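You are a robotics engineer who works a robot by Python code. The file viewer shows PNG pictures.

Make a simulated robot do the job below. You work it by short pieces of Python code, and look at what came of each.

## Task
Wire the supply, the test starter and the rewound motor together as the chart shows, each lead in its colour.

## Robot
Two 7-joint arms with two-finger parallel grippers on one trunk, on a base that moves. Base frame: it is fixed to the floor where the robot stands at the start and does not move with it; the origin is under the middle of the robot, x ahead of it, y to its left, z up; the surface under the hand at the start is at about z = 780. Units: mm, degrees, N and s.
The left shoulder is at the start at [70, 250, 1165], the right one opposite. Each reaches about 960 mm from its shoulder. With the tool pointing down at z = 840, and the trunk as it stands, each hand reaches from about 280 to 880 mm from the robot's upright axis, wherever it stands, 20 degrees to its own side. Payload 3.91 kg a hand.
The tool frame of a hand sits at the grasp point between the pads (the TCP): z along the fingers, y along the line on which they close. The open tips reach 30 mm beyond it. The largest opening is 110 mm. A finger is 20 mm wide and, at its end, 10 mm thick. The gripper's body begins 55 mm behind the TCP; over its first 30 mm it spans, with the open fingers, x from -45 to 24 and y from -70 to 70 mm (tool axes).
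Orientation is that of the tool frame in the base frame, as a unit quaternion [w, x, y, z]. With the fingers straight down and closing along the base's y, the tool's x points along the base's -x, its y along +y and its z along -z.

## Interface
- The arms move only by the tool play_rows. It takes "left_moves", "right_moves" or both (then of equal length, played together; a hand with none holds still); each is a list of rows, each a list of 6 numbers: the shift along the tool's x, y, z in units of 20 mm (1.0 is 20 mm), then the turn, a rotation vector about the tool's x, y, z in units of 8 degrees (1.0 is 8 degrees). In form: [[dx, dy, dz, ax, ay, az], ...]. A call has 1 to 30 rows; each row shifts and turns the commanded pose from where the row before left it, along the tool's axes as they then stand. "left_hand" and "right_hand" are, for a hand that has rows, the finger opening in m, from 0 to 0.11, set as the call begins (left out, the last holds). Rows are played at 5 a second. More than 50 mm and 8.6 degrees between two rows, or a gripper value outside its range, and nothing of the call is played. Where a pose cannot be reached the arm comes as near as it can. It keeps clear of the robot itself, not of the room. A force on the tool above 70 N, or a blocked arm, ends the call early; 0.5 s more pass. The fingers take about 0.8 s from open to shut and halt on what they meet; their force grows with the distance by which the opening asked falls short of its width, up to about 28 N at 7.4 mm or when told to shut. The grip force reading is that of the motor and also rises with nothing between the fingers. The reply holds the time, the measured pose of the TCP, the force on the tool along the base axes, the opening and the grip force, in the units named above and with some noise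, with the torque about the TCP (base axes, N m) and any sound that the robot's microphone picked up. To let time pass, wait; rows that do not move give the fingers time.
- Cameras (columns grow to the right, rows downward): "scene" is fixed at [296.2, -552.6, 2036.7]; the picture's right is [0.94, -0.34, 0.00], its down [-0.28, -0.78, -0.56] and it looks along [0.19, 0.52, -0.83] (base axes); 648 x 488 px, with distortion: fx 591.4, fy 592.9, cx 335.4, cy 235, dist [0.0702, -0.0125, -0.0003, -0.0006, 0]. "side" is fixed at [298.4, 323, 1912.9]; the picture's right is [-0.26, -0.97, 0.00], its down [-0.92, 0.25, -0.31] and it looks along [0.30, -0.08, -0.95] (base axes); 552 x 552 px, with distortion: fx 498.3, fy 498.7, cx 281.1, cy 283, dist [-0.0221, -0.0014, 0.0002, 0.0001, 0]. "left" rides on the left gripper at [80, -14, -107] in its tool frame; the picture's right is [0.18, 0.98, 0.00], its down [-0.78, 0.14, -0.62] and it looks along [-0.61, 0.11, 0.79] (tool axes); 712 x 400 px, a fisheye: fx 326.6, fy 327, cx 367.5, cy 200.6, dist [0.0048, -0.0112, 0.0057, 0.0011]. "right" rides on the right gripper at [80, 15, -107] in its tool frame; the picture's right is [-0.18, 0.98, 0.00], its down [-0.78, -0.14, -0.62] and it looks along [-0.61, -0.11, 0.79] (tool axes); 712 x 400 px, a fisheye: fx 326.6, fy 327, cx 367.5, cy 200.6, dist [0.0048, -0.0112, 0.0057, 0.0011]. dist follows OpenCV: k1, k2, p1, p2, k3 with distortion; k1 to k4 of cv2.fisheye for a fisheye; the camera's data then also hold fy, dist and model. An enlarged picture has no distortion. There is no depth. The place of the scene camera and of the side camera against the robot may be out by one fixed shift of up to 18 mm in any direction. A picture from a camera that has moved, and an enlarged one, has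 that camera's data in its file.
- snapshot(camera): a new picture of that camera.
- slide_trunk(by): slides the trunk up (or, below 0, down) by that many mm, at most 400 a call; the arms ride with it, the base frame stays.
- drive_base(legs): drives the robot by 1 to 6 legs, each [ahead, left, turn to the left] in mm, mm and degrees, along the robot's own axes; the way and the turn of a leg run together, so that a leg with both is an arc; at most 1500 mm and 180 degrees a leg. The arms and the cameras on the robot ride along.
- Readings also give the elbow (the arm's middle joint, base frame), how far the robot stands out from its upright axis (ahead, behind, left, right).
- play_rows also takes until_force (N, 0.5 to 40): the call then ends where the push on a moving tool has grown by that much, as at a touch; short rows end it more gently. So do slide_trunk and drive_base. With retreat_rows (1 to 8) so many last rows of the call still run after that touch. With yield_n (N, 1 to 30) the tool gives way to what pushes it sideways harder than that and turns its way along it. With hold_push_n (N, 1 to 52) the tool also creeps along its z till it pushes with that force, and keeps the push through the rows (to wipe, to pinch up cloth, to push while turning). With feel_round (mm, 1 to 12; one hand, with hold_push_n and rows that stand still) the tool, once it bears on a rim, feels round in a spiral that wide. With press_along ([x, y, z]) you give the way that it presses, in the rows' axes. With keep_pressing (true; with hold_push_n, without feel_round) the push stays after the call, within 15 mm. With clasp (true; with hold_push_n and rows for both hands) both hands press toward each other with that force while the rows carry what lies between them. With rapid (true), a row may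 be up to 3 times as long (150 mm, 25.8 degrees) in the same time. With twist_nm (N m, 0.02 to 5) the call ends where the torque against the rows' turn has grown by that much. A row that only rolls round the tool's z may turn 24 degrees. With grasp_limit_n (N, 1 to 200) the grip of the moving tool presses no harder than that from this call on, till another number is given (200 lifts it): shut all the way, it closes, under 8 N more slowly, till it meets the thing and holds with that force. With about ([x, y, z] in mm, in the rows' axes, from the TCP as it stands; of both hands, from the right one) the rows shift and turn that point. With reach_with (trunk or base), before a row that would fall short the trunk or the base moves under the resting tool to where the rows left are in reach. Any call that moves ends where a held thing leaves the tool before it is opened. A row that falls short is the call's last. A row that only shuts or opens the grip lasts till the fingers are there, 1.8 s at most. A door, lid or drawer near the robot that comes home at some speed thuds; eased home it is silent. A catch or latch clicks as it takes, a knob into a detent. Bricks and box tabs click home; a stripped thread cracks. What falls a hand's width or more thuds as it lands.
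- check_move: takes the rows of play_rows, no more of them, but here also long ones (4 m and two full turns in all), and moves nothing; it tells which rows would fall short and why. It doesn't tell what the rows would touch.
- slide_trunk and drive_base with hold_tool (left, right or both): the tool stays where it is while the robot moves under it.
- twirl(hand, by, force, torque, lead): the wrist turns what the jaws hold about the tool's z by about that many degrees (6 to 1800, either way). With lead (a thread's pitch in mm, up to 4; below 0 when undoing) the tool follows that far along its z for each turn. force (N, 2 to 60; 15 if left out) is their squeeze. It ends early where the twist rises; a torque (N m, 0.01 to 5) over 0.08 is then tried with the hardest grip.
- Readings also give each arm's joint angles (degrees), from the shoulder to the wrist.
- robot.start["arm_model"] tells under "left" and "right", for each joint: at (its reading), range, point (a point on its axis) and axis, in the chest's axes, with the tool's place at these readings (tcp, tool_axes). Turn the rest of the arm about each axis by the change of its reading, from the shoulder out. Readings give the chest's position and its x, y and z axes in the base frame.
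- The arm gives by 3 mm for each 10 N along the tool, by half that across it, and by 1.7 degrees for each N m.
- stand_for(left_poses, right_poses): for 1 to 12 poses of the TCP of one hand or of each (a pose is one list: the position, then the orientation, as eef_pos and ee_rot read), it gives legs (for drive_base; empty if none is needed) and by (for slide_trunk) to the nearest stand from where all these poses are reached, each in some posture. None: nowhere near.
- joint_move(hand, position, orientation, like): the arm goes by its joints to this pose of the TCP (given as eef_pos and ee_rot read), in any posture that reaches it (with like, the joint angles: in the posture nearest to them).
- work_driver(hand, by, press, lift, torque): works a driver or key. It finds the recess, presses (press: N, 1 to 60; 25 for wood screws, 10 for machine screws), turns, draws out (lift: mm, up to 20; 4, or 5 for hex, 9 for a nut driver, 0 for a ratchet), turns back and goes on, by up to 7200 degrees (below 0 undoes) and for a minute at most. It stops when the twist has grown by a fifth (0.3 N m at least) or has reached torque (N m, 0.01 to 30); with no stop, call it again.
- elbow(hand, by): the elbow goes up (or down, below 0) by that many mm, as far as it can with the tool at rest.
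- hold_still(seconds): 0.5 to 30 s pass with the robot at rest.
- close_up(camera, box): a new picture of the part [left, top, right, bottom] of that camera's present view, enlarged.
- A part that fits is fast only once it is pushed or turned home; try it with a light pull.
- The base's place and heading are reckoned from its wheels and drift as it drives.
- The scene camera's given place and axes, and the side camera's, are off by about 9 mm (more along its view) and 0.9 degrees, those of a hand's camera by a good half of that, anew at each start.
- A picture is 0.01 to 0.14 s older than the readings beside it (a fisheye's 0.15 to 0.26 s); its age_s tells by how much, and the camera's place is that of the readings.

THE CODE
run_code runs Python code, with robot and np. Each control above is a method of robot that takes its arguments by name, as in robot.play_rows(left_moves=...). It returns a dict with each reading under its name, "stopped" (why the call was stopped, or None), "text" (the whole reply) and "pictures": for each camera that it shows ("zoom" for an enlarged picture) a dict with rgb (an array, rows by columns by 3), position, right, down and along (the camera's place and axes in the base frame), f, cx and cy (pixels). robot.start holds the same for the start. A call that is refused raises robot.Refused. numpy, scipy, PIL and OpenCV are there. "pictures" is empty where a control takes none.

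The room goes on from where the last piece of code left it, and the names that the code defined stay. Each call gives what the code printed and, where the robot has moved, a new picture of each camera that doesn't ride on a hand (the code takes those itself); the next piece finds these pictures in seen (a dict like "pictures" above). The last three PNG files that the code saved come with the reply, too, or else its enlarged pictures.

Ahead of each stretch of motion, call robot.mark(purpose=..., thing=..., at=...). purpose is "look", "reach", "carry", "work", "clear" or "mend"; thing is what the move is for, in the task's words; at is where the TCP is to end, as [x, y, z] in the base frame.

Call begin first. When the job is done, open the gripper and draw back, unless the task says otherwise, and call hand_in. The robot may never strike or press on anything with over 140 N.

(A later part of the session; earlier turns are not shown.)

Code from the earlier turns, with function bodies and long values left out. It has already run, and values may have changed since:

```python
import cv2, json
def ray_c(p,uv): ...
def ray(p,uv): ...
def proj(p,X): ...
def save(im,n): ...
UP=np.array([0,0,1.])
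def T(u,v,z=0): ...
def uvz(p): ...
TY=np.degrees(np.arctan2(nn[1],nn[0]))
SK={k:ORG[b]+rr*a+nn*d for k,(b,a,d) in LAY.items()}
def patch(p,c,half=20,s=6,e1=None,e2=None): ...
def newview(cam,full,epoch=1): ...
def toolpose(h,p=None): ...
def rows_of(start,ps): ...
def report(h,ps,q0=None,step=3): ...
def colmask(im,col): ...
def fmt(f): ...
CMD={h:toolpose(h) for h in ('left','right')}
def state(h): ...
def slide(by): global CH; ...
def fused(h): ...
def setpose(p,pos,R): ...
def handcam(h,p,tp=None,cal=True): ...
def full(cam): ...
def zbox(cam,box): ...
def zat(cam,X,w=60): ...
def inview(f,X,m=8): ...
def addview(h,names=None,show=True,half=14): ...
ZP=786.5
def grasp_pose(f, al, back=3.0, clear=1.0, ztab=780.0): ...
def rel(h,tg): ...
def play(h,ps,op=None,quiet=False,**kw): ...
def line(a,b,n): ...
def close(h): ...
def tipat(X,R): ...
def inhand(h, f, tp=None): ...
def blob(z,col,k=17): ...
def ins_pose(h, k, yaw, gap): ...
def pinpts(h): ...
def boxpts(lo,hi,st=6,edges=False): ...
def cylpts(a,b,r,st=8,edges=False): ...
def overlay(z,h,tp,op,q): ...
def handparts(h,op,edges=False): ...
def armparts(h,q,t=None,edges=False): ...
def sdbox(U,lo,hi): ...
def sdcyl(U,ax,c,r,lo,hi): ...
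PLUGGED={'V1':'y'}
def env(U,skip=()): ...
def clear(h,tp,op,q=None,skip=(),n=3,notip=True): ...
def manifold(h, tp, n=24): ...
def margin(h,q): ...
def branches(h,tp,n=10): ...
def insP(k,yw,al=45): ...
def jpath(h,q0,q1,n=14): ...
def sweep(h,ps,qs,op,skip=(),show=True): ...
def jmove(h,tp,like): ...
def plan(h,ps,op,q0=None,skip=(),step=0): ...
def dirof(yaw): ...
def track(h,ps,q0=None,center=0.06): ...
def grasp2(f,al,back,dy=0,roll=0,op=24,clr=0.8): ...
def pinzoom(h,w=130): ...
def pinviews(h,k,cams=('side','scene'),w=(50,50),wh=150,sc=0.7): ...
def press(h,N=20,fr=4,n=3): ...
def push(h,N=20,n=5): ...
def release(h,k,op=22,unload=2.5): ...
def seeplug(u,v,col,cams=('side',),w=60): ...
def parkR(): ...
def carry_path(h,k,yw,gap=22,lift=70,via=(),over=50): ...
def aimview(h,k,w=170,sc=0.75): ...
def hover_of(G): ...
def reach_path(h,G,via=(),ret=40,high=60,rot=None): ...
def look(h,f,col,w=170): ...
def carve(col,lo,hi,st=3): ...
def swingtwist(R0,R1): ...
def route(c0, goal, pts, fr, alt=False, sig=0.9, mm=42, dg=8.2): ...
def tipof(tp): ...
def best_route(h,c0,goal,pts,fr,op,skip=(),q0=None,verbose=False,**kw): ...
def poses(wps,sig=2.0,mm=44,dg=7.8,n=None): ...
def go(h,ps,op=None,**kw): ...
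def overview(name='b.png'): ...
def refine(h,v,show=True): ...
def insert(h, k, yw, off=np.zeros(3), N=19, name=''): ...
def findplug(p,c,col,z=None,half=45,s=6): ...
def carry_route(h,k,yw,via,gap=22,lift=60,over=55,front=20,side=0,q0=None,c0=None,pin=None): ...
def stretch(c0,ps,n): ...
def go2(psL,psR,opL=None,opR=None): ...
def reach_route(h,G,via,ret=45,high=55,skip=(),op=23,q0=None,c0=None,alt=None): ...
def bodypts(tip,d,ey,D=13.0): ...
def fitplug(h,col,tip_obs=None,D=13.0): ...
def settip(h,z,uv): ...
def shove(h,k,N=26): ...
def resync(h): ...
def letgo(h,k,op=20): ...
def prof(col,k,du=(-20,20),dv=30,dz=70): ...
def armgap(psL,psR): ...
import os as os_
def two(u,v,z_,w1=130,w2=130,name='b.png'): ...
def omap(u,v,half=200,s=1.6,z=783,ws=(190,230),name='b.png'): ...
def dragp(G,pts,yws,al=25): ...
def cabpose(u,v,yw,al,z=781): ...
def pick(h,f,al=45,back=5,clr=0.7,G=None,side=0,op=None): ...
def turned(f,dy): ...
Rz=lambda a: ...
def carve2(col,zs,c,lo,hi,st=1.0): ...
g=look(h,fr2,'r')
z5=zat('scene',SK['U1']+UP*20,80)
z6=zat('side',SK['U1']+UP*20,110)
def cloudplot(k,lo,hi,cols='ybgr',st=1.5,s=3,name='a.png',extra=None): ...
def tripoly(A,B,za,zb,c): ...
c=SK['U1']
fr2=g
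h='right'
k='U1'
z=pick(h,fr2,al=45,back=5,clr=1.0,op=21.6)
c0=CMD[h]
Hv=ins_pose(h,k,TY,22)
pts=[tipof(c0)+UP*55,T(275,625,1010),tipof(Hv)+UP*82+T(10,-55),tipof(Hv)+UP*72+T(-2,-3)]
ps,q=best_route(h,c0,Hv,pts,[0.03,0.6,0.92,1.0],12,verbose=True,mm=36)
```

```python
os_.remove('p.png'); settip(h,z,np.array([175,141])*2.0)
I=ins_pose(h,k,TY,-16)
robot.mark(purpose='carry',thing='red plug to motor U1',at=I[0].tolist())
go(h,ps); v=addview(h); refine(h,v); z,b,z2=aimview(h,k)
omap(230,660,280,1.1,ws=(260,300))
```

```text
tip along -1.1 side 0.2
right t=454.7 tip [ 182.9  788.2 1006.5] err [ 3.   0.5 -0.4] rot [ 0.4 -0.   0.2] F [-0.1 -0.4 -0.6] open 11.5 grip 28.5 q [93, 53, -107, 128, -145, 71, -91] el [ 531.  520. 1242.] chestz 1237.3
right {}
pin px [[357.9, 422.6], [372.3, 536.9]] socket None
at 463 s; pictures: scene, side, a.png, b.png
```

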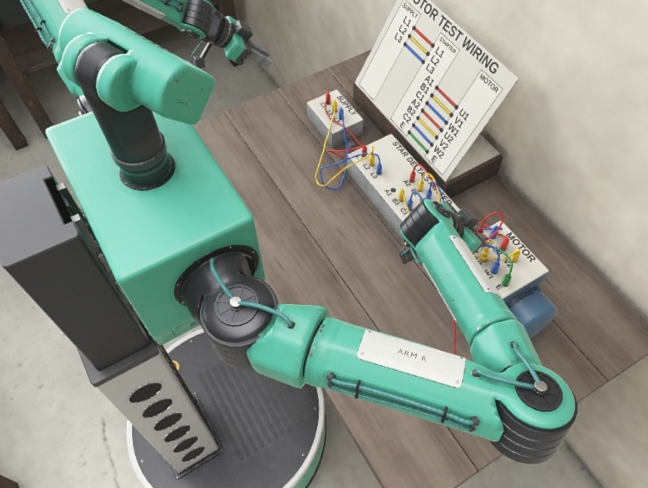

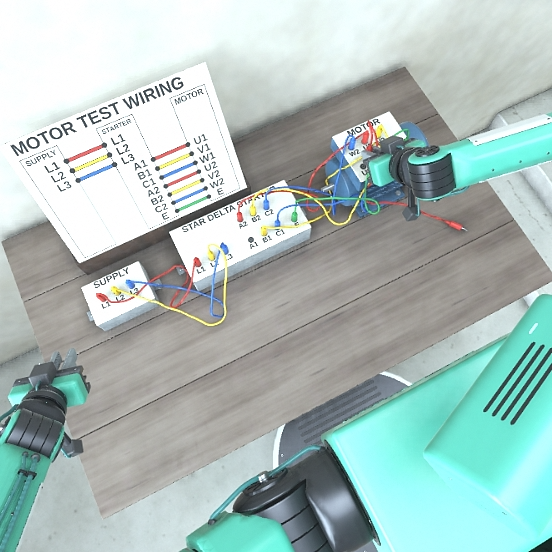

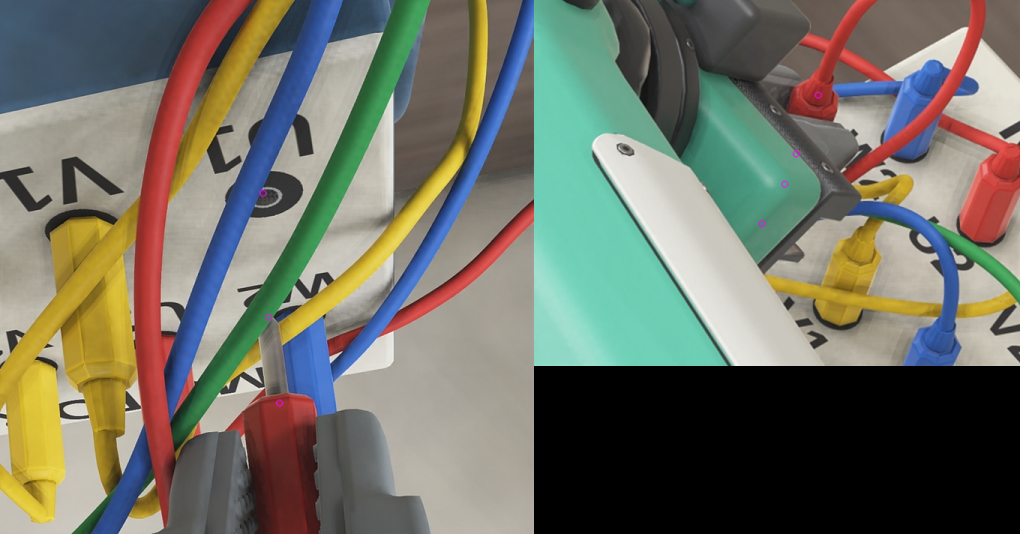

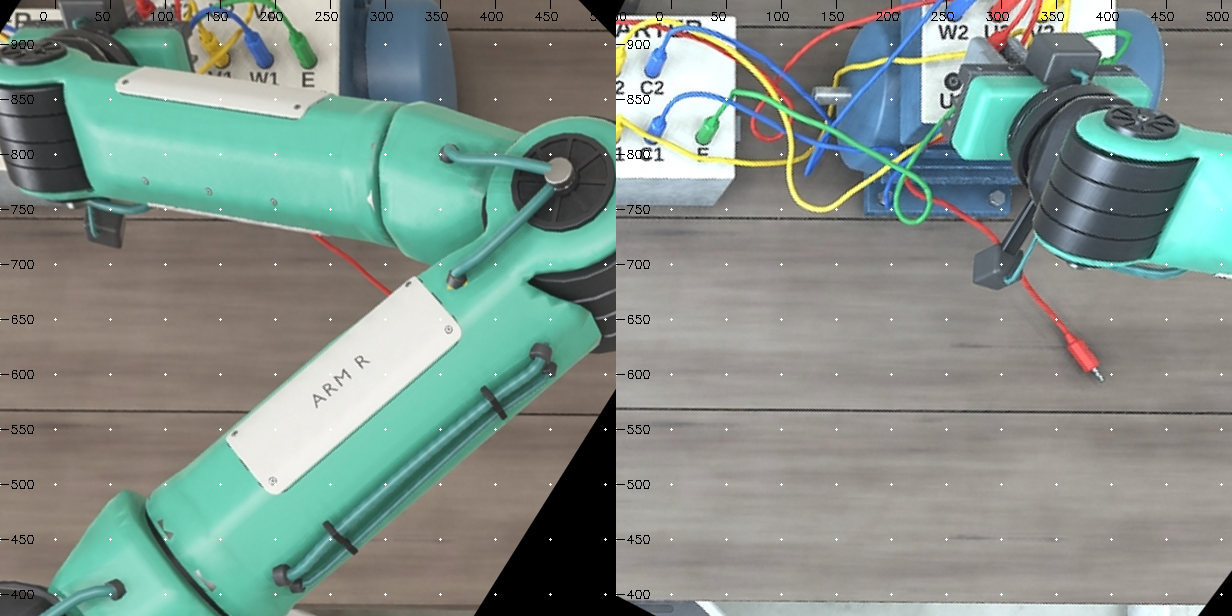

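```python
zc=zat(h,SK[k]+UP*10,120); z5=zat('side',SK[k]+UP*20,44)
save(np.hstack([zc['rgb'],cv2.resize(z5['rgb'],(712,712))]),'a.png'); print(proj(zc,np.vstack([SK[k],SK['V1'],pinpts(h)])).round(), (proj(z5,np.vstack([SK[k],pinpts(h)]))*712/552+[712,0]).round())
print('pin',[uvz(x-SK[k]).round(1).tolist() for x in pinpts(h)])
for col in 'g':
    U=carve2(col,(zc,z5),SK[k],(-50,-70,0),(36,30,90),1.0)
    print(col,[(u0,np.mean(U[np.abs(U[:,0]-u0)<1],0)[1:].round(1).tolist()) for u0 in range(-48,36,4) if (np.abs(U[:,0]-u0)<1).any()])
```

```text
[[346. 299.]
 [ 11. 366.]
 [357. 530.]
 [377. 689.]
 [416. 999.]] [[1054.  443.]
 [1092.  338.]
 [1114.  272.]
 [1156.  141.]]
pin [[2.1, 1.0, 22.9], [2.3, 1.0, 38.9], [2.7, 0.9, 68.9]]
g [(-20, [-41.8, 14.3]), (-16, [-36.8, 17.3]), (-12, [-32.9, 21.6])]
at 468 s; pictures: a.png
```

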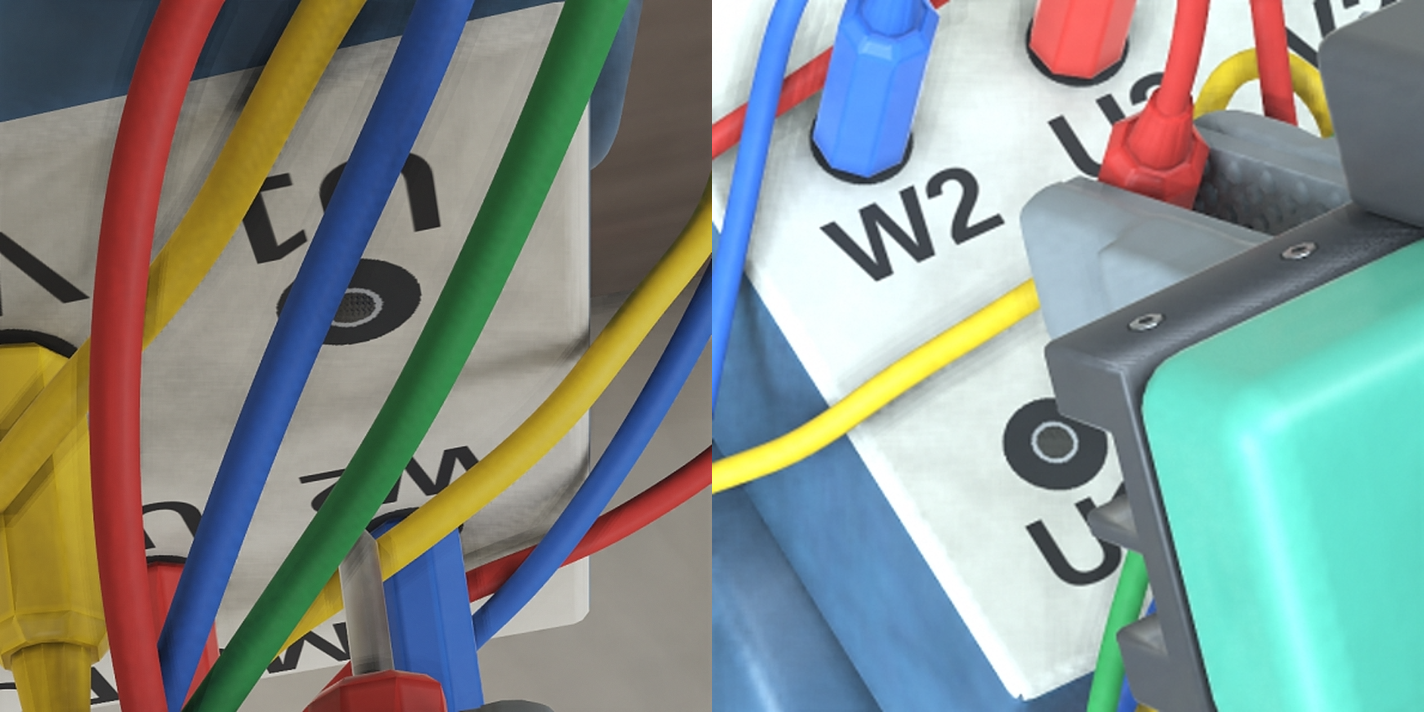

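```python
os_.remove('a.png') if os_.path.exists('a.png') else None
v=newview(h,handcam(h,fused(h)[2],cal=False)); v['obs'][k]=ray_c(zc,np.array([[349,303.]]))[0]; refine(h,v)
print('pin',[uvz(x-SK[k]).round(1).tolist() for x in pinpts(h)])
r,d=insert(h,k,0,name='red',N=21)
zc=zat(h,SK[k]+UP*12,170); z5=zat('side',SK[k]+UP*20,70)
save(np.hstack([cv2.resize(zc['rgb'],(552,552)),z5['rgb']]),'a.png')
omap(270,680,200,1.4,ws=(200,230))
```

```text
refined by [0.16, -0.19, -0.29] [-0.02, 0.02, -0.0] rms 0.0 pin moved [0.17, -0.21, -0.29]
pin [[2.3, 0.8, 22.6], [2.5, 0.8, 38.6], [2.8, 0.7, 68.6]]
stopped in row 12  heard snap pin-socket [  0.9   1.7 -16.1]
right t=471.7 tip [181.5 788.  967.3] err [3.5 0.7 0.2] rot [-0.  -1.  -0.3] F [1.4 1.8 1.6] open 11.5 grip 28.2 q [88, 52, -108, 127, -152, 71, -88] el [ 522.  530. 1217.] chestz 1237.0
at 476 s; pictures: scene, side, a.png, b.png
```

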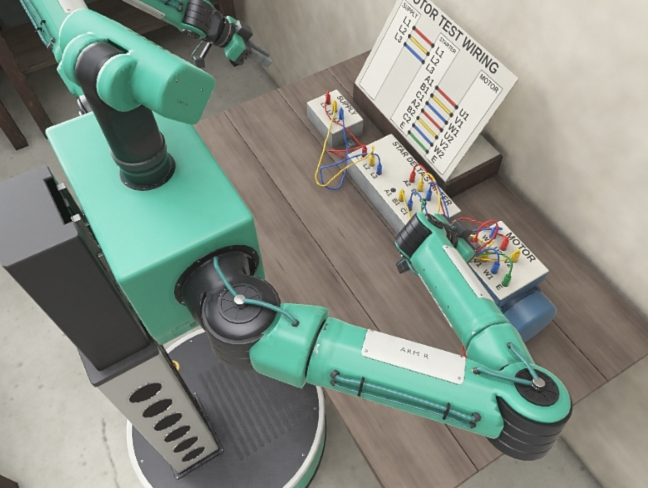

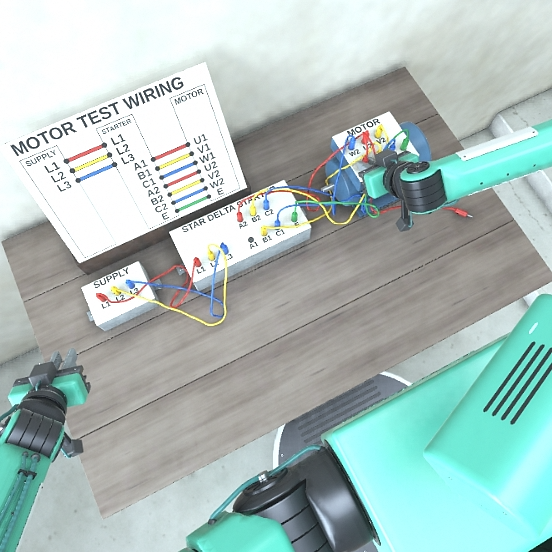

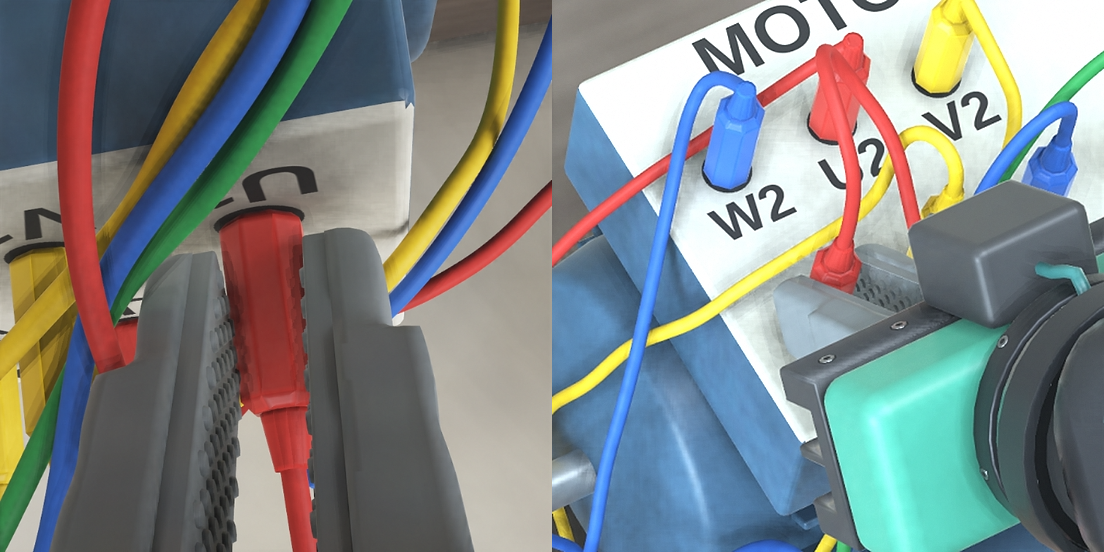

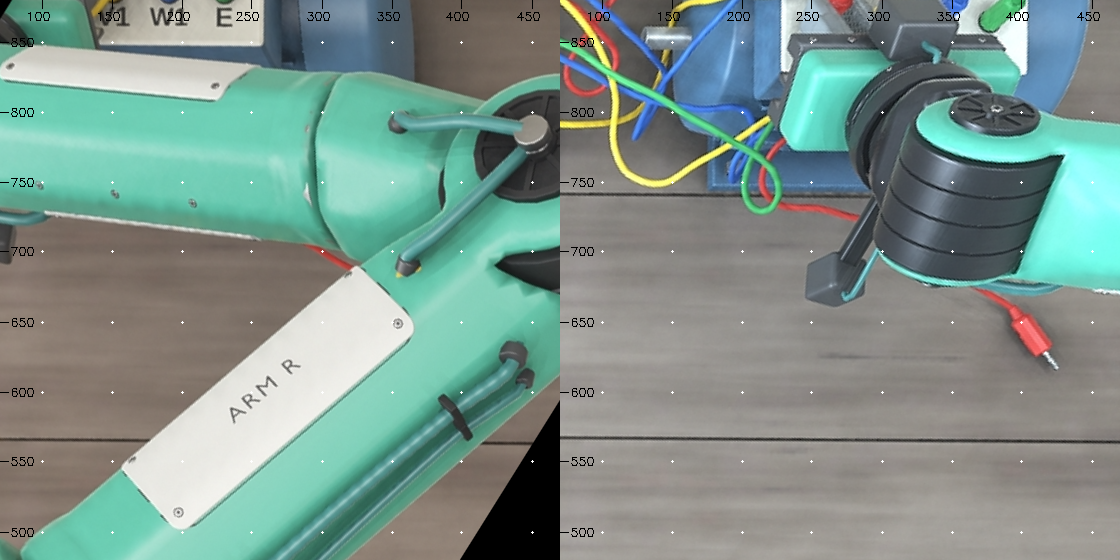

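```python
PLUGGED['U1']='r'; letgo(h,'U1',17); resync(h)
fr1=seeplug(408,641,'r',('side',))
for al in (45,55,60,65,70):
  for dy in (0,10):
    G=grasp_pose(turned(fr1,dy),al,back=4); B=branches(h,G); B=[b for b in B if b[1][4]<0 and b[1][6]<0] or B
    print(al,dy,B[0][1].round(),clear(h,G,22,B[0][1]))
```

```text
right t=477.9 tip [180.8 785.9 966.4] err [ 3.  -1.1 -0.4] rot [ 0.3 -0.1 -0.2] F [-0.3  0.8  0.3] open 17.5 grip 0.1 q [88, 52, -108, 127, -151, 70, -88] el [ 523.  525. 1218.] chestz 1237.3 None
side uvz [414.6 646.1 786.5] yaw -131.4 w 15.9 l 30.6
45 0 [  31.  -20.   43.   86.  -79. -105.  -85.] [(-21.9, 'wrist', 'term'), (-20.6, 'fore', 'term'), (-8.3, 'wrist', 'mot')]
45 10 [  27.  -22.   40.   91.  -79. -100.  -92.] [(-27.2, 'wrist', 'term'), (-17.9, 'fore', 'term'), (-1.7, 'wrist', 'pmE')]
55 0 [  30.  -20.   44.   93.  -70. -105.  -88.] [(-3.5, 'wrist', 'term'), (-0.7, 'fore', 'term'), (11.4, 'wrist', 'pmE')]
55 10 [  27.  -21.   41.   96.  -69. -101.  -96.] [(0.3, 'fore', 'term'), (1.0, 'wrist', 'term'), (9.6, 'wrist', 'pmE')]
60 0 [  81.   56. -119.   96.   84.  -85.    6.] [(16.3, 'wrist', 'term'), (26.2, 'dbox', 'mot'), (34.0, 'flange', 'term')]
60 10 [  27.  -21.   43.   99.  -65. -101.  -98.] [(13.2, 'fore', 'term'), (17.3, 'wrist', 'term'), (27.5, 'wrist', 'pmE')]
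65 0 [  28.  -19.   45.   99.  -60. -106.  -91.] [(28.7, 'wrist', 'term'), (32.0, 'fore', 'term'), (36.9, 'dbox', 'mot')]
65 10 [  27.  -21.   44.  101.  -60. -102. -100.] [(32.3, 'fore', 'term'), (32.5, 'wrist', 'term'), (43.8, 'dbox', 'mot')]
70 0 [  78.   63. -112.  101.   79.  -79.    5.] [(47.5, 'dbox', 'mot'), (53.6, 'wrist', 'term'), (59.2, 'flange', 'mot')]
70 10 [  27.  -21.   46.  103.  -55. -103. -102.] [(47.1, 'elbow', 'table'), (48.4, 'wrist', 'term'), (51.2, 'fore', 'term')]
at 479 s; pictures: scene, side, 1085_zoom.png
```

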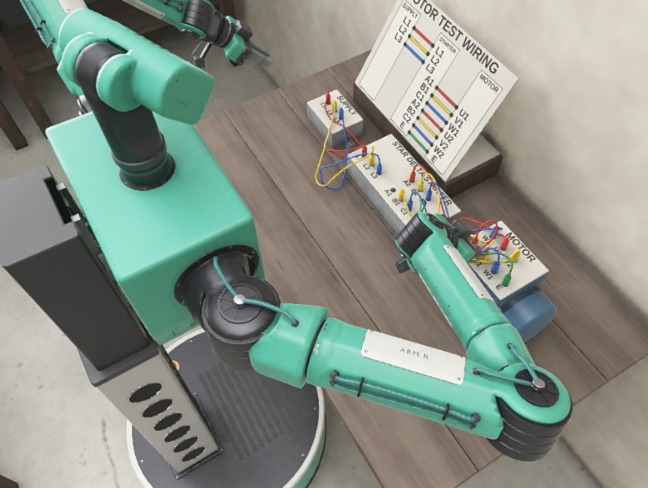

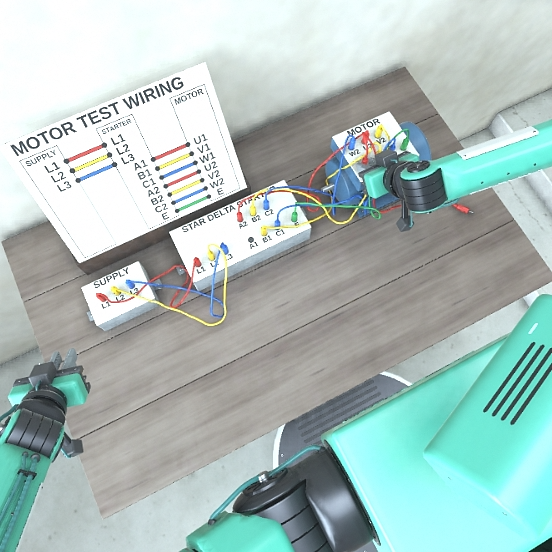

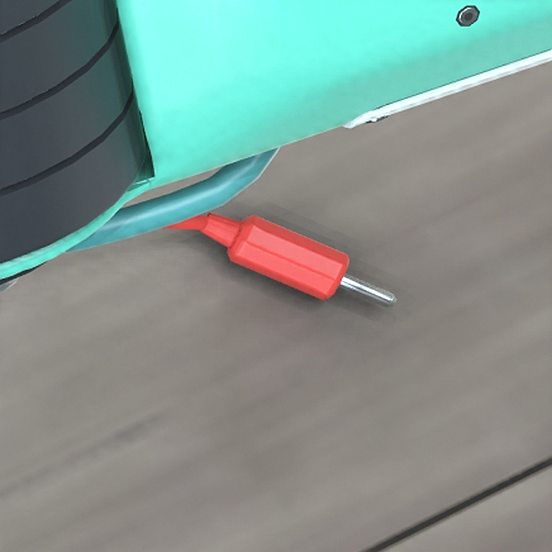

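```python
fr1=seeplug(414,646,'r',('side',))
VERB=True
for al,dy in ((65,0),(65,-6),(68,0)):
    f_=turned(fr1,dy); GR=grasp_pose(f_,al,back=3); print('al',al,'dy',dy)
    ps,qg=reach_route(h,GR,[T(330,630,1000)],ret=110,high=70,skip=('U1',))
    print('   ',robot.check_move(right_moves=rows_of(CMD[h],ps+line(hover_of(GR),GR,2)))['text'][:250])
    carry_route(h,'A1',4,[T(300,590,960),T(80,630,980)],q0=qg,c0=GR,pin=inhand(h,f_,GR),over=40,front=25)
save(np.zeros((8,8,3),np.uint8),'n.png')
```

```text
side uvz [418.1 648.6 786.5] yaw -131.5 w 15.5 l 30.5
al 65 dy 0
   option -43 16 [ 105.   52. -146.  101.  -87.   70. -171.] err 15.1 lowest elbow 1224 margin 1
twist -43 right 16 rows; end q [ 105.   52. -146.  101.  -87.   70. -171.] elbow [ 532.  515. 1285.] min margin 1 max err 15.1 clear [(6.7, 'tip-1', 'pV1', 0), (28.8, 'tip-1', 'pV1', 1), (45.5, 'dbox', 'mot', 15)]
  at grasp [  95.   54. -138.   99.  -92.   71. -171.] [(35.7, 'wrist', 'term'), (36.5, 'dbox', 'mot')]
    right hand would fall short: row 14, 16 (row 14: joint 7 at its end (1 is at the shoulder); short by 17.0 mm and 2.0 degrees; another posture of the arm reaches the last pose; with reach_with the robot looks for a place from which the rows are in rea
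   option 42 19 [  89.   -2. -129.  104. -163.   86.  -50.] err 7.4 lowest elbow 1209 margin 1
twist 42 right 19 rows; end q [  89.   -2. -129.  104. -163.   86.  -50.] elbow [ 197.  668. 1218.] min margin 1 max err 7.4 clear [(13.4, 'tip-1', 'pB1', 18), (19.0, 'tip-1', 'pB1', 17), (44.2, 'tip-1', 'pB1', 16)]
  seated [  88.   -5. -135.  100. -163.   84.  -45.] [(5.0, 'fin-1', 'pB1'), (6.8, 'tip-1', 'pB1'), (8.0, 'fin-1', 'sta')]
  last tips [[137, -128, 120], [104, -102, 112], [71, -77, 104], [38, -52, 96], [8, -27, 84], [0, -7, 60], [0, 1, 47]]
al 65 dy -6
   option -36 15 [  85.   61. -117.   99.  -94.   84. -171.] err 0.0 lowest elbow 1207 margin 1
twist -36 right 15 rows; end q [  85.   61. -117.   99.  -94.   84. -171.] elbow [ 563.  474. 1207.] min margin 1 max err 0.0 clear [(6.9, 'tip-1', 'pV1', 0), (30.9, 'tip-1', 'pV1', 1), (46.3, 'dbox', 'mot', 14)]
  at grasp [  84.   59. -121.   97.  -94.   79. -171.] [(36.2, 'wrist', 'term'), (37.0, 'dbox', 'mot')]
    every row is in reach
   option 34 19 [  89.   -2. -129.  104. -163.   86.  -50.] err 6.3 lowest elbow 1181 margin 1
twist 34 right 19 rows; end q [  89.   -2. -129.  104. -163.   86.  -50.] elbow [ 197.  668. 1218.] min margin 1 max err 6.3 clear [(13.4, 'tip-1', 'pB1', 18), (19.0, 'tip-1', 'pB1', 17), (44.1, 'tip-1', 'pB1', 16)]
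  seated [  88.   -5. -135.  100. -163.   84.  -45.] [(5.0, 'fin-1', 'pB1'), (6.8, 'tip-1', 'pB1'), (8.0, 'fin-1', 'sta')]
  last tips [[137, -127, 120], [104, -102, 112], [71, -77, 104], [38, -52, 96], [8, -27, 84], [0, -7, 60], [0, 1, 47]]
al 68 dy 0
   option -42 15 [ 100.   57. -138.  103.  -92.   72. -171.] err 9.1 lowest elbow 1224 margin 1
twist -42 right 15 rows; end q [ 100.   57. -138.  103.  -92.   72. -171.] elbow [ 552.  493. 1262.] min margin 1 max err 9.1 clear [(6.9, 'tip-1', 'pV1', 0), (30.8, 'tip-1', 'pV1', 1), (51.4, 'dbox', 'mot', 14)]
  at grasp [ 100.   52. -146.  101.  -90.   64. -171.] [(43.2, 'dbox', 'mot'), (47.7, 'wrist', 'term')]
    right hand would fall short: row 13, 14 (row 13: joint 7 at its end (1 is at the shoulder); short by 14.0 mm and 1.0 degrees; another posture of the arm reaches the last pose; with reach_with the robot looks for a place from which the rows are in rea
   option 41 19 [  91.   -5. -133.  103. -163.   87.  -45.] err 14.6 lowest elbow 1223 margin 1
twist 41 right 19 rows; end q [  91.   -5. -133.  103. -163.   87.  -45.] elbow [ 175.  666. 1231.] min margin 1 max err 14.6 clear [(13.2, 'tip-1', 'pB1', 18), (18.4, 'tip-1', 'pB1', 17), (43.3, 'tip-1', 'pB1', 16)]
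  seated [  89.   -8. -139.   99. -163.   85.  -40.] [(5.3, 'fin-1', 'pB1'), (6.7, 'fin-1', 'sta'), (6.7, 'fin1', 'sta')]
  last tips [[137, -127, 120], [104, -102, 112], [71, -77, 104], [38, -52, 96], [8, -26, 84], [0, -7, 60], [0, 2, 47]]
at 482 s; pictures: scene, side, n.png
```

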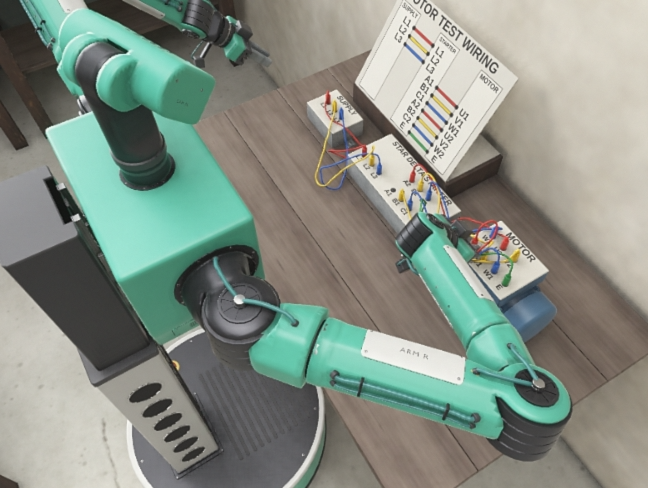

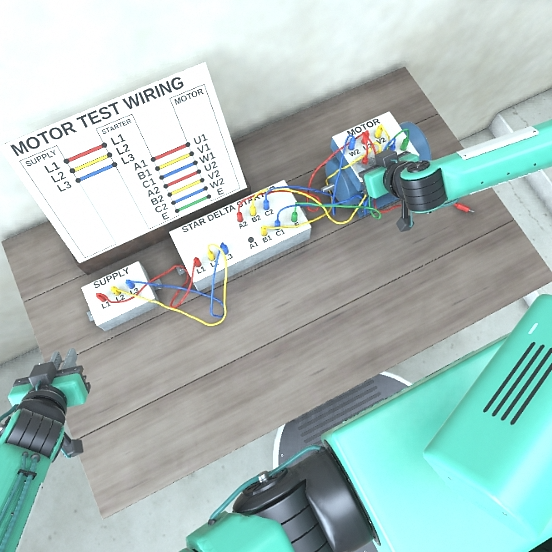

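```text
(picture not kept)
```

```python
os_.remove('n.png') if os_.path.exists('n.png') else None
VERB=False
f_=turned(fr1,-6); GR=grasp_pose(f_,60,back=3.5); HH=hover_of(GR); HH=(HH[0]+UP*30,HH[1]); c0=CMD[h]
ps,q=best_route(h,c0,HH,[tipof(c0)-c0[1][:,2]*110,T(330,625,1000),tipof(HH)+UP*35+T(0,-10)],[0,0.55,0.97],22,('U1',))
qg=track(h,line(HH,GR,3),q)[-1][0]; print(qg.round(),clear(h,GR,24,qg))
carry_route(h,'A1',6,[T(300,590,960),T(80,630,980)],q0=qg,c0=GR,pin=inhand(h,f_,GR),over=40,front=25)
robot.mark(purpose='reach',thing='other plug of the red lead (starter A1 - motor U1)',at=GR[0].tolist())
go(h,ps,22)
g=look(h,fr1,'r'); omap(300,700,220,1.4,ws=(210,240))
```

```text
twist -38 right 15 rows; end q [  87.   60. -117.   98.  -91.   91. -171.] elbow [ 558.  484. 1216.] min margin 1 max err 0.0 clear [(7.2, 'tip-1', 'pV1', 0), (29.4, 'tip-1', 'pV1', 1), (45.2, 'dbox', 'term', 14)]
[  87.   55. -126.   94.  -90.   81. -171.] [(16.7, 'wrist', 'term'), (24.6, 'dbox', 'mot'), (33.4, 'flange', 'mot')]
twist 33 right 19 rows; end q [  86.    4. -123.  105. -163.   83.  -59.] elbow [ 232.  667. 1199.] min margin 1 max err 0.0 clear [(13.7, 'tip-1', 'pB1', 18), (19.9, 'tip-1', 'pB1', 17), (28.5, 'wrist', 'term', 0)]
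  seated [  86.   -0. -129.  101. -163.   80.  -52.] [(3.7, 'fin-1', 'pB1'), (6.7, 'tip-1', 'pB1'), (10.7, 'fin-1', 'sta')]
  last tips [[138, -128, 121], [104, -103, 113], [71, -78, 105], [38, -53, 97], [8, -28, 85], [0, -8, 61], [0, 0, 48]]
right t=485.9 tip [418.1 651.4 846.7] err [ 0.3  2.  -1.7] rot [-0.  -0.1  0.4] F [-0.9  0.2 -0.5] open 22.1 grip 0.0 q [88, 59, -118, 98, -91, 90, -171] el [ 556.  483. 1220.] chestz 1239.1
right None
at 487 s; pictures: scene, side, a.png, b.png
```

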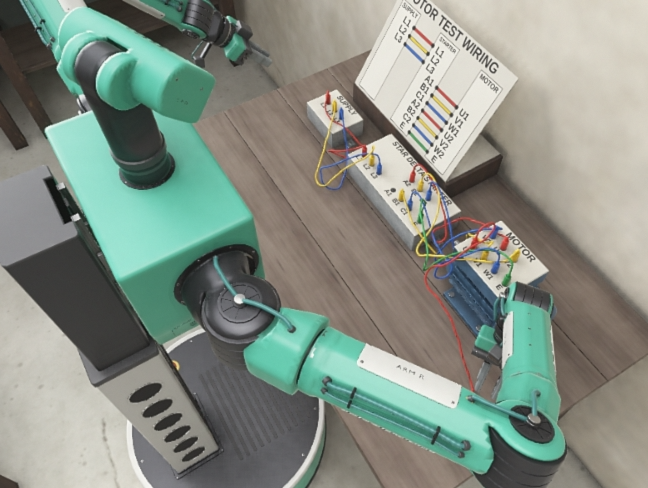

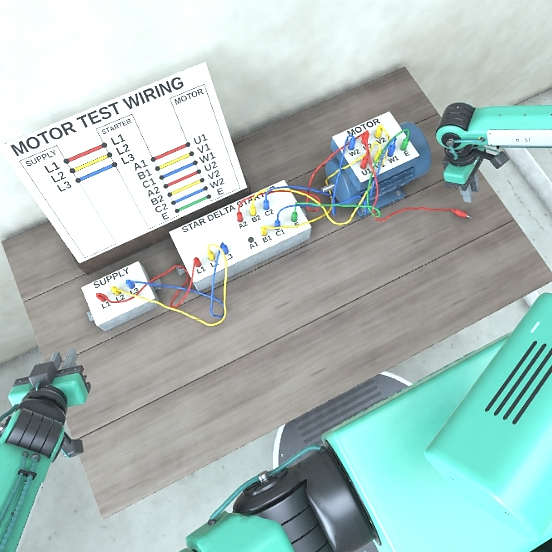

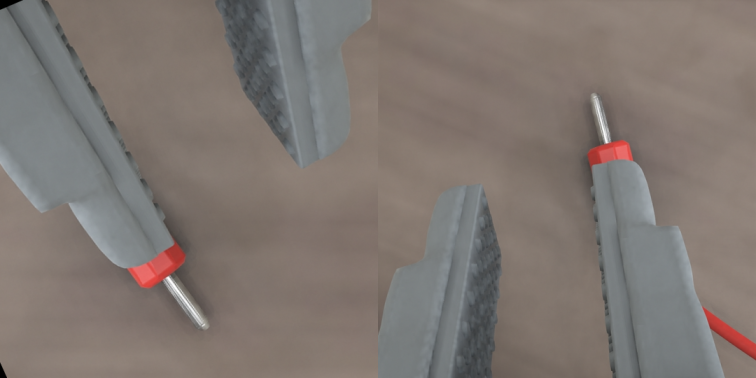

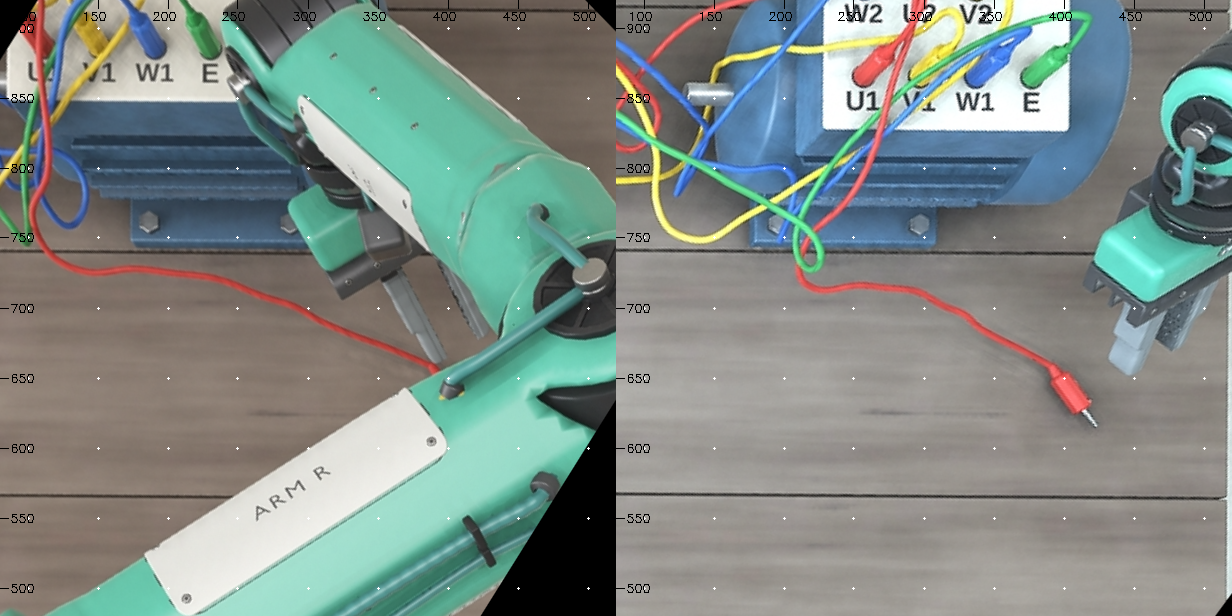

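```python
fs=seeplug(405,638,'r',('side',))
z=zat(h,T(410,630,ZP),120); im,P=patch(z,T(410,630,ZP),25,16); save(im,'a.png')
fr1=dict(X=T(404.2,639.1,ZP),yaw=-130.3,d=dirof(-130.3))
for al,dy in ((60,-7),(62,-7),(62,-9),(63,-8)):
    f_=turned(fr1,dy); GR=grasp_pose(f_,al,back=3.5); pp=line(CMD[h],GR,4); tr=track(h,pp); qg=tr[-1][0]
    print(al,dy,qg.round(),round(max(e for _,e in tr),1),clear(h,GR,24,qg),robot.check_move(right_moves=rows_of(CMD[h],pp))['text'][:120])
    carry_route(h,'A1',6,[T(300,590,960),T(80,630,980)],q0=qg,c0=GR,pin=inhand(h,f_,GR),over=40,front=25)
```

```text
side uvz [403.2 638.  786.5] yaw -131.0 w 15.5 l 30.5
60 -7 [  81.   57. -118.   96.  -94.   85. -169.] 0.0 [(15.8, 'wrist', 'term'), (28.8, 'dbox', 'mot'), (33.1, 'flange', 'term')] every row is in reach
twist 33 right 19 rows; end q [  86.    4. -123.  105. -163.   83.  -59.] elbow [ 232.  667. 1199.] min margin 1 max err 0.0 clear [(13.7, 'tip-1', 'pB1', 18), (19.7, 'tip-1', 'pB1', 17), (26.8, 'wrist', 'term', 0)]
  seated [  86.   -0. -129.  101. -163.   80.  -52.] [(3.7, 'fin-1', 'pB1'), (6.7, 'tip-1', 'pB1'), (10.7, 'fin-1', 'sta')]
  last tips [[135, -126, 120], [102, -101, 112], [70, -77, 104], [37, -52, 97], [7, -27, 85], [0, -8, 61], [0, 0, 48]]
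62 -7 [  81.   58. -118.   97.  -95.   83. -169.] 0.0 [(23.2, 'wrist', 'term'), (33.1, 'dbox', 'mot'), (38.1, 'flange', 'term')] every row is in reach
twist 33 right 19 rows; end q [  89.    1. -126.  105. -163.   83.  -54.] elbow [ 216.  668. 1214.] min margin 1 max err 0.0 clear [(13.7, 'tip-1', 'pB1', 18), (19.3, 'tip-1', 'pB1', 17), (34.1, 'wrist', 'term', 0)]
  seated [  88.   -3. -133.  101. -163.   81.  -48.] [(3.9, 'fin-1', 'pB1'), (6.7, 'tip-1', 'pB1'), (9.8, 'fin-1', 'sta')]
  last tips [[135, -126, 120], [102, -101, 112], [69, -77, 104], [37, -52, 96], [7, -27, 85], [0, -8, 61], [0, 1, 48]]
62 -9 [  81.   58. -117.   97.  -94.   83. -168.] 0.0 [(23.9, 'wrist', 'term'), (32.4, 'dbox', 'mot'), (38.9, 'flange', 'term')] every row is in reach
twist 30 right 19 rows; end q [  89.    1. -126.  105. -163.   83.  -54.] elbow [ 216.  668. 1214.] min margin 1 max err 0.0 clear [(13.7, 'tip-1', 'pB1', 18), (19.3, 'tip-1', 'pB1', 17), (34.7, 'wrist', 'term', 0)]
  seated [  88.   -3. -133.  101. -163.   81.  -48.] [(3.9, 'fin-1', 'pB1'), (6.7, 'tip-1', 'pB1'), (9.8, 'fin-1', 'sta')]
  last tips [[134, -126, 120], [102, -101, 112], [69, -77, 104], [37, -52, 96], [7, -27, 85], [0, -8, 61], [0, 1, 48]]
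63 -8 [  81.   58. -117.   98.  -95.   82. -168.] 0.0 [(27.3, 'wrist', 'term'), (35.0, 'dbox', 'mot'), (40.9, 'flange', 'term')] every row is in reach
twist 31 right 19 rows; end q [  90.    0. -128.  105. -163.   83.  -52.] elbow [ 208.  668. 1221.] min margin 1 max err 2.1 clear [(13.7, 'tip-1', 'pB1', 18), (19.2, 'tip-1', 'pB1', 17), (38.0, 'wrist', 'term', 0)]
  seated [  89.   -4. -134.  101. -163.   81.  -46.] [(4.0, 'fin-1', 'pB1'), (6.7, 'tip-1', 'pB1'), (9.4, 'fin-1', 'sta')]
  last tips [[134, -125, 120], [102, -101, 112], [69, -76, 104], [37, -52, 96], [7, -27, 85], [0, -7, 61], [0, 1, 48]]
at 487 s; pictures: scene, side, a.png
```

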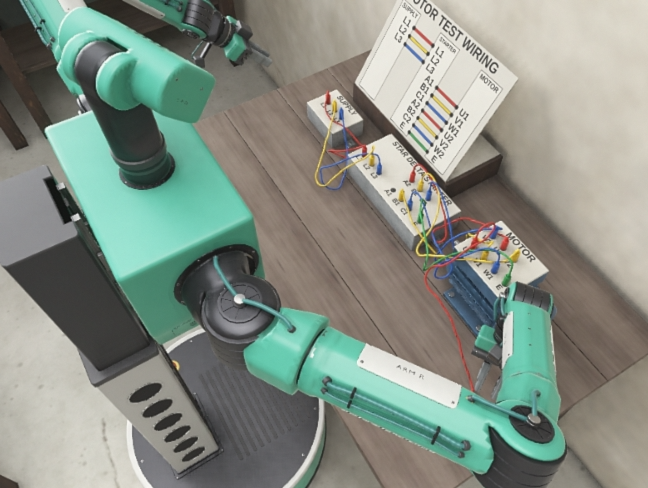

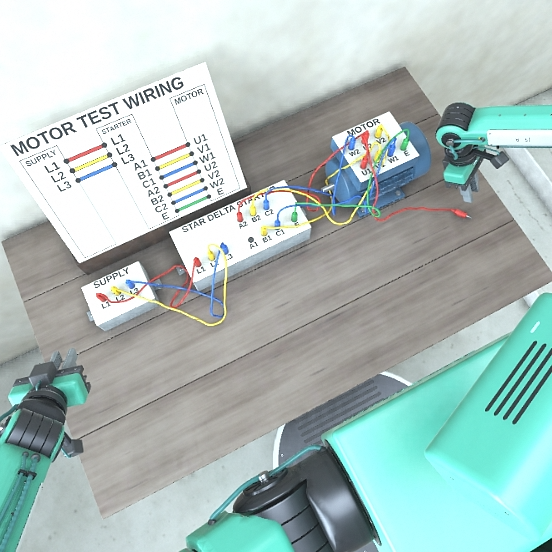

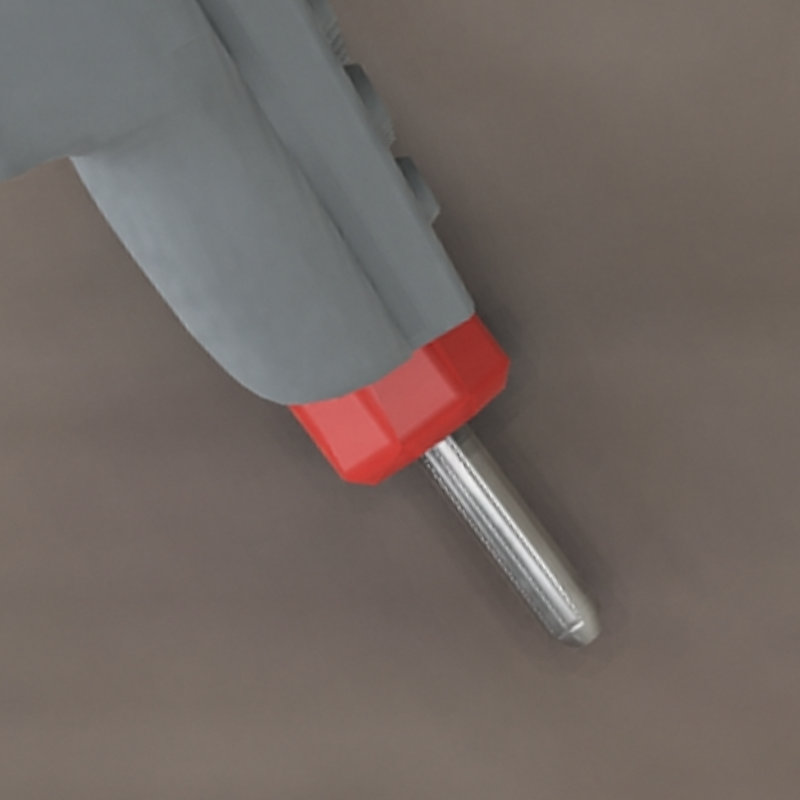

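```python
fr1=dict(X=T(404.1,639.4,ZP),yaw=-131.6,d=dirof(-131.6)); f_=turned(fr1,-6)
GR=grasp_pose(f_,62.5,back=7.3); print(clear(h,GR,23,track(h,line(CMD[h],GR,4))[-1][0]))
print(robot.check_move(right_moves=rows_of(CMD[h],line(CMD[h],GR,3)))['text'][:150])
robot.mark(purpose='reach',thing='other plug of the red lead (starter A1 - motor U1)',at=GR[0].tolist())
z=pick(h,f_,al=62.5,back=7.3,clr=0.8)
two(330,740,920,110,140)
```

```text
[(21.8, 'wrist', 'term'), (30.8, 'dbox', 'mot'), (35.5, 'flange', 'term')]
every row is in reach
Fz 0.6 corner 780.9 pin [26.9  0.  43. ]
right t=488.7 tip [406.  638.1 786.3] err [ 1.   2.3 -0. ] rot [-0.1  0.   0.5] F [0.1 0.4 1.3] open 11.4 grip 28.0 q [83, 57, -120, 97, -94, 82, -169] el [ 549.  495. 1196.] chestz 1236.7
[[342.0, 260.4], [371.3, 442.1], [423.5, 765.5]]
at 489 s; pictures: scene, side, p.png, b.png
```

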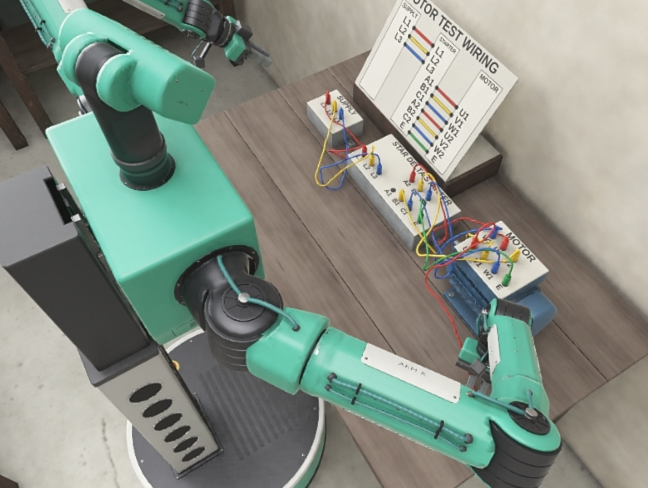

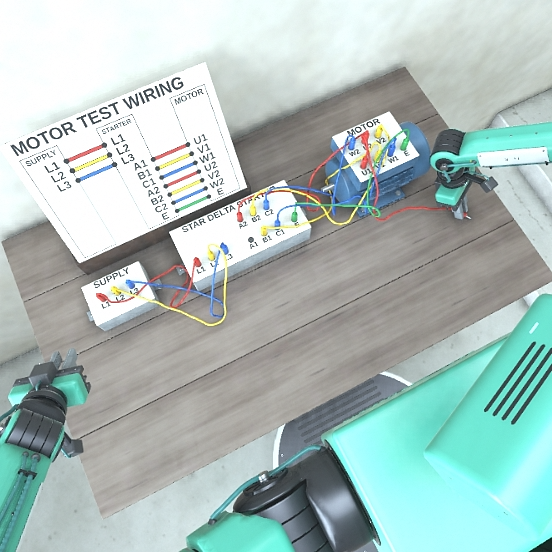

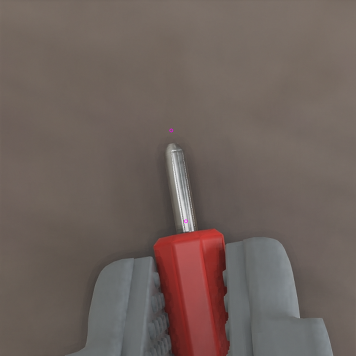

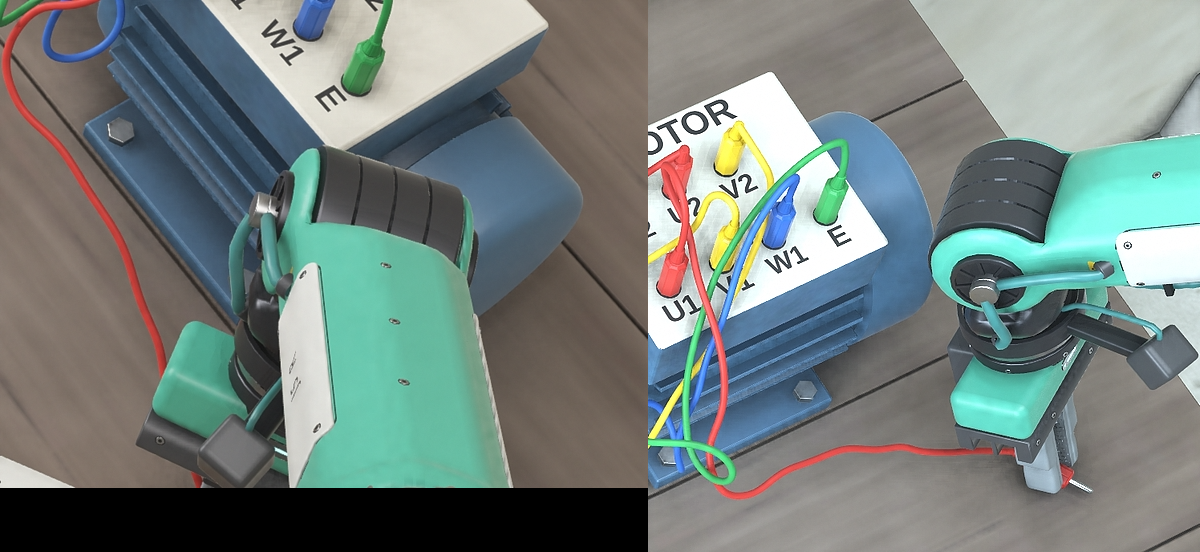

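```python
os_.remove('p.png'); os_.remove('b.png'); k='A1'
settip(h,z,np.array([172.3,142.5])*2.0)
c0=CMD[h]; Hv=ins_pose(h,k,TY+6,22); I=ins_pose(h,k,TY+6,-16)
pts=[tipof(c0)+UP*55+T(0,-18),T(300,575,950),T(70,630,970),tipof(Hv)+UP*35+T(0,-22)]
ps,q=best_route(h,c0,Hv,pts,[0.03,0.4,0.72,0.96],12,mm=38)
print([uvz(tipof(p_)-SK[k]).round().astype(int).tolist() for p_ in ps[-7:]])
print(robot.check_move(right_moves=rows_of(c0,ps+line(Hv,I,3)))['text'][:300], clear(h,I,12,n=8))
robot.mark(purpose='carry',thing='red plug to starter A1',at=I[0].tolist())
go(h,ps); v=addview(h); refine(h,v); z,b,z2=aimview(h,k); overview()
```

```text
tip along -2.4 side -0.1
twist 32 right 20 rows; end q [  89.    1. -127.  105. -163.   83.  -54.] elbow [ 214.  668. 1217.] min margin 1 max err 19.2 clear [(13.9, 'tip-1', 'pB1', 19), (19.7, 'tip-1', 'pB1', 18), (36.1, 'wrist', 'term', 0)]
[[125, -123, 111], [95, -99, 105], [65, -75, 98], [36, -50, 92], [8, -26, 83], [0, -7, 62], [0, 1, 49]]
right hand would fall short: row 7, 8, 9, 10, 11, 12 (row 7: joint 4 at its end (1 is at the shoulder); short by 5.0 mm and 1.0 degrees; another posture of the arm reaches the last pose; with reach_with the robot looks for a place from which the rows are in reach) [(3.1, 'tip-1', 'sta'), (3.1, 'tip1', 'sta'), (7.4, 'fin-1', 'pB1'), (10.9, 'tip-1', 'pB1'), (11.4, 'fin-1', 'sta'), (11.4, 'fin1', 'sta'), (32.9, 'tip1', 'pB1'), (33.4, 'fin1', 'pB1')]
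Traceback (most recent call last):
  File "code174", line 9, in <module>
    go(h,ps); v=addview(h); refine(h,v); z,b,z2=aimview(h,k); overview()
    ~~^^^^^^
  File "code68", line 9, in go
    if not ck.startswith('every'): raise RuntimeError(ck)
                                   ^^^^^^^^^^^^^^^^^^^^^^
RuntimeError: right hand would fall short: row 7, 8, 9, 10, 11, 12 (row 7: joint 4 at its end (1 is at the shoulder); short by 5.0 mm and 1.0 degrees; another posture of the arm reaches the last pose; with reach_with the robot looks for a place from which the rows are in reach)
at 489 s; pictures: scene, side
```

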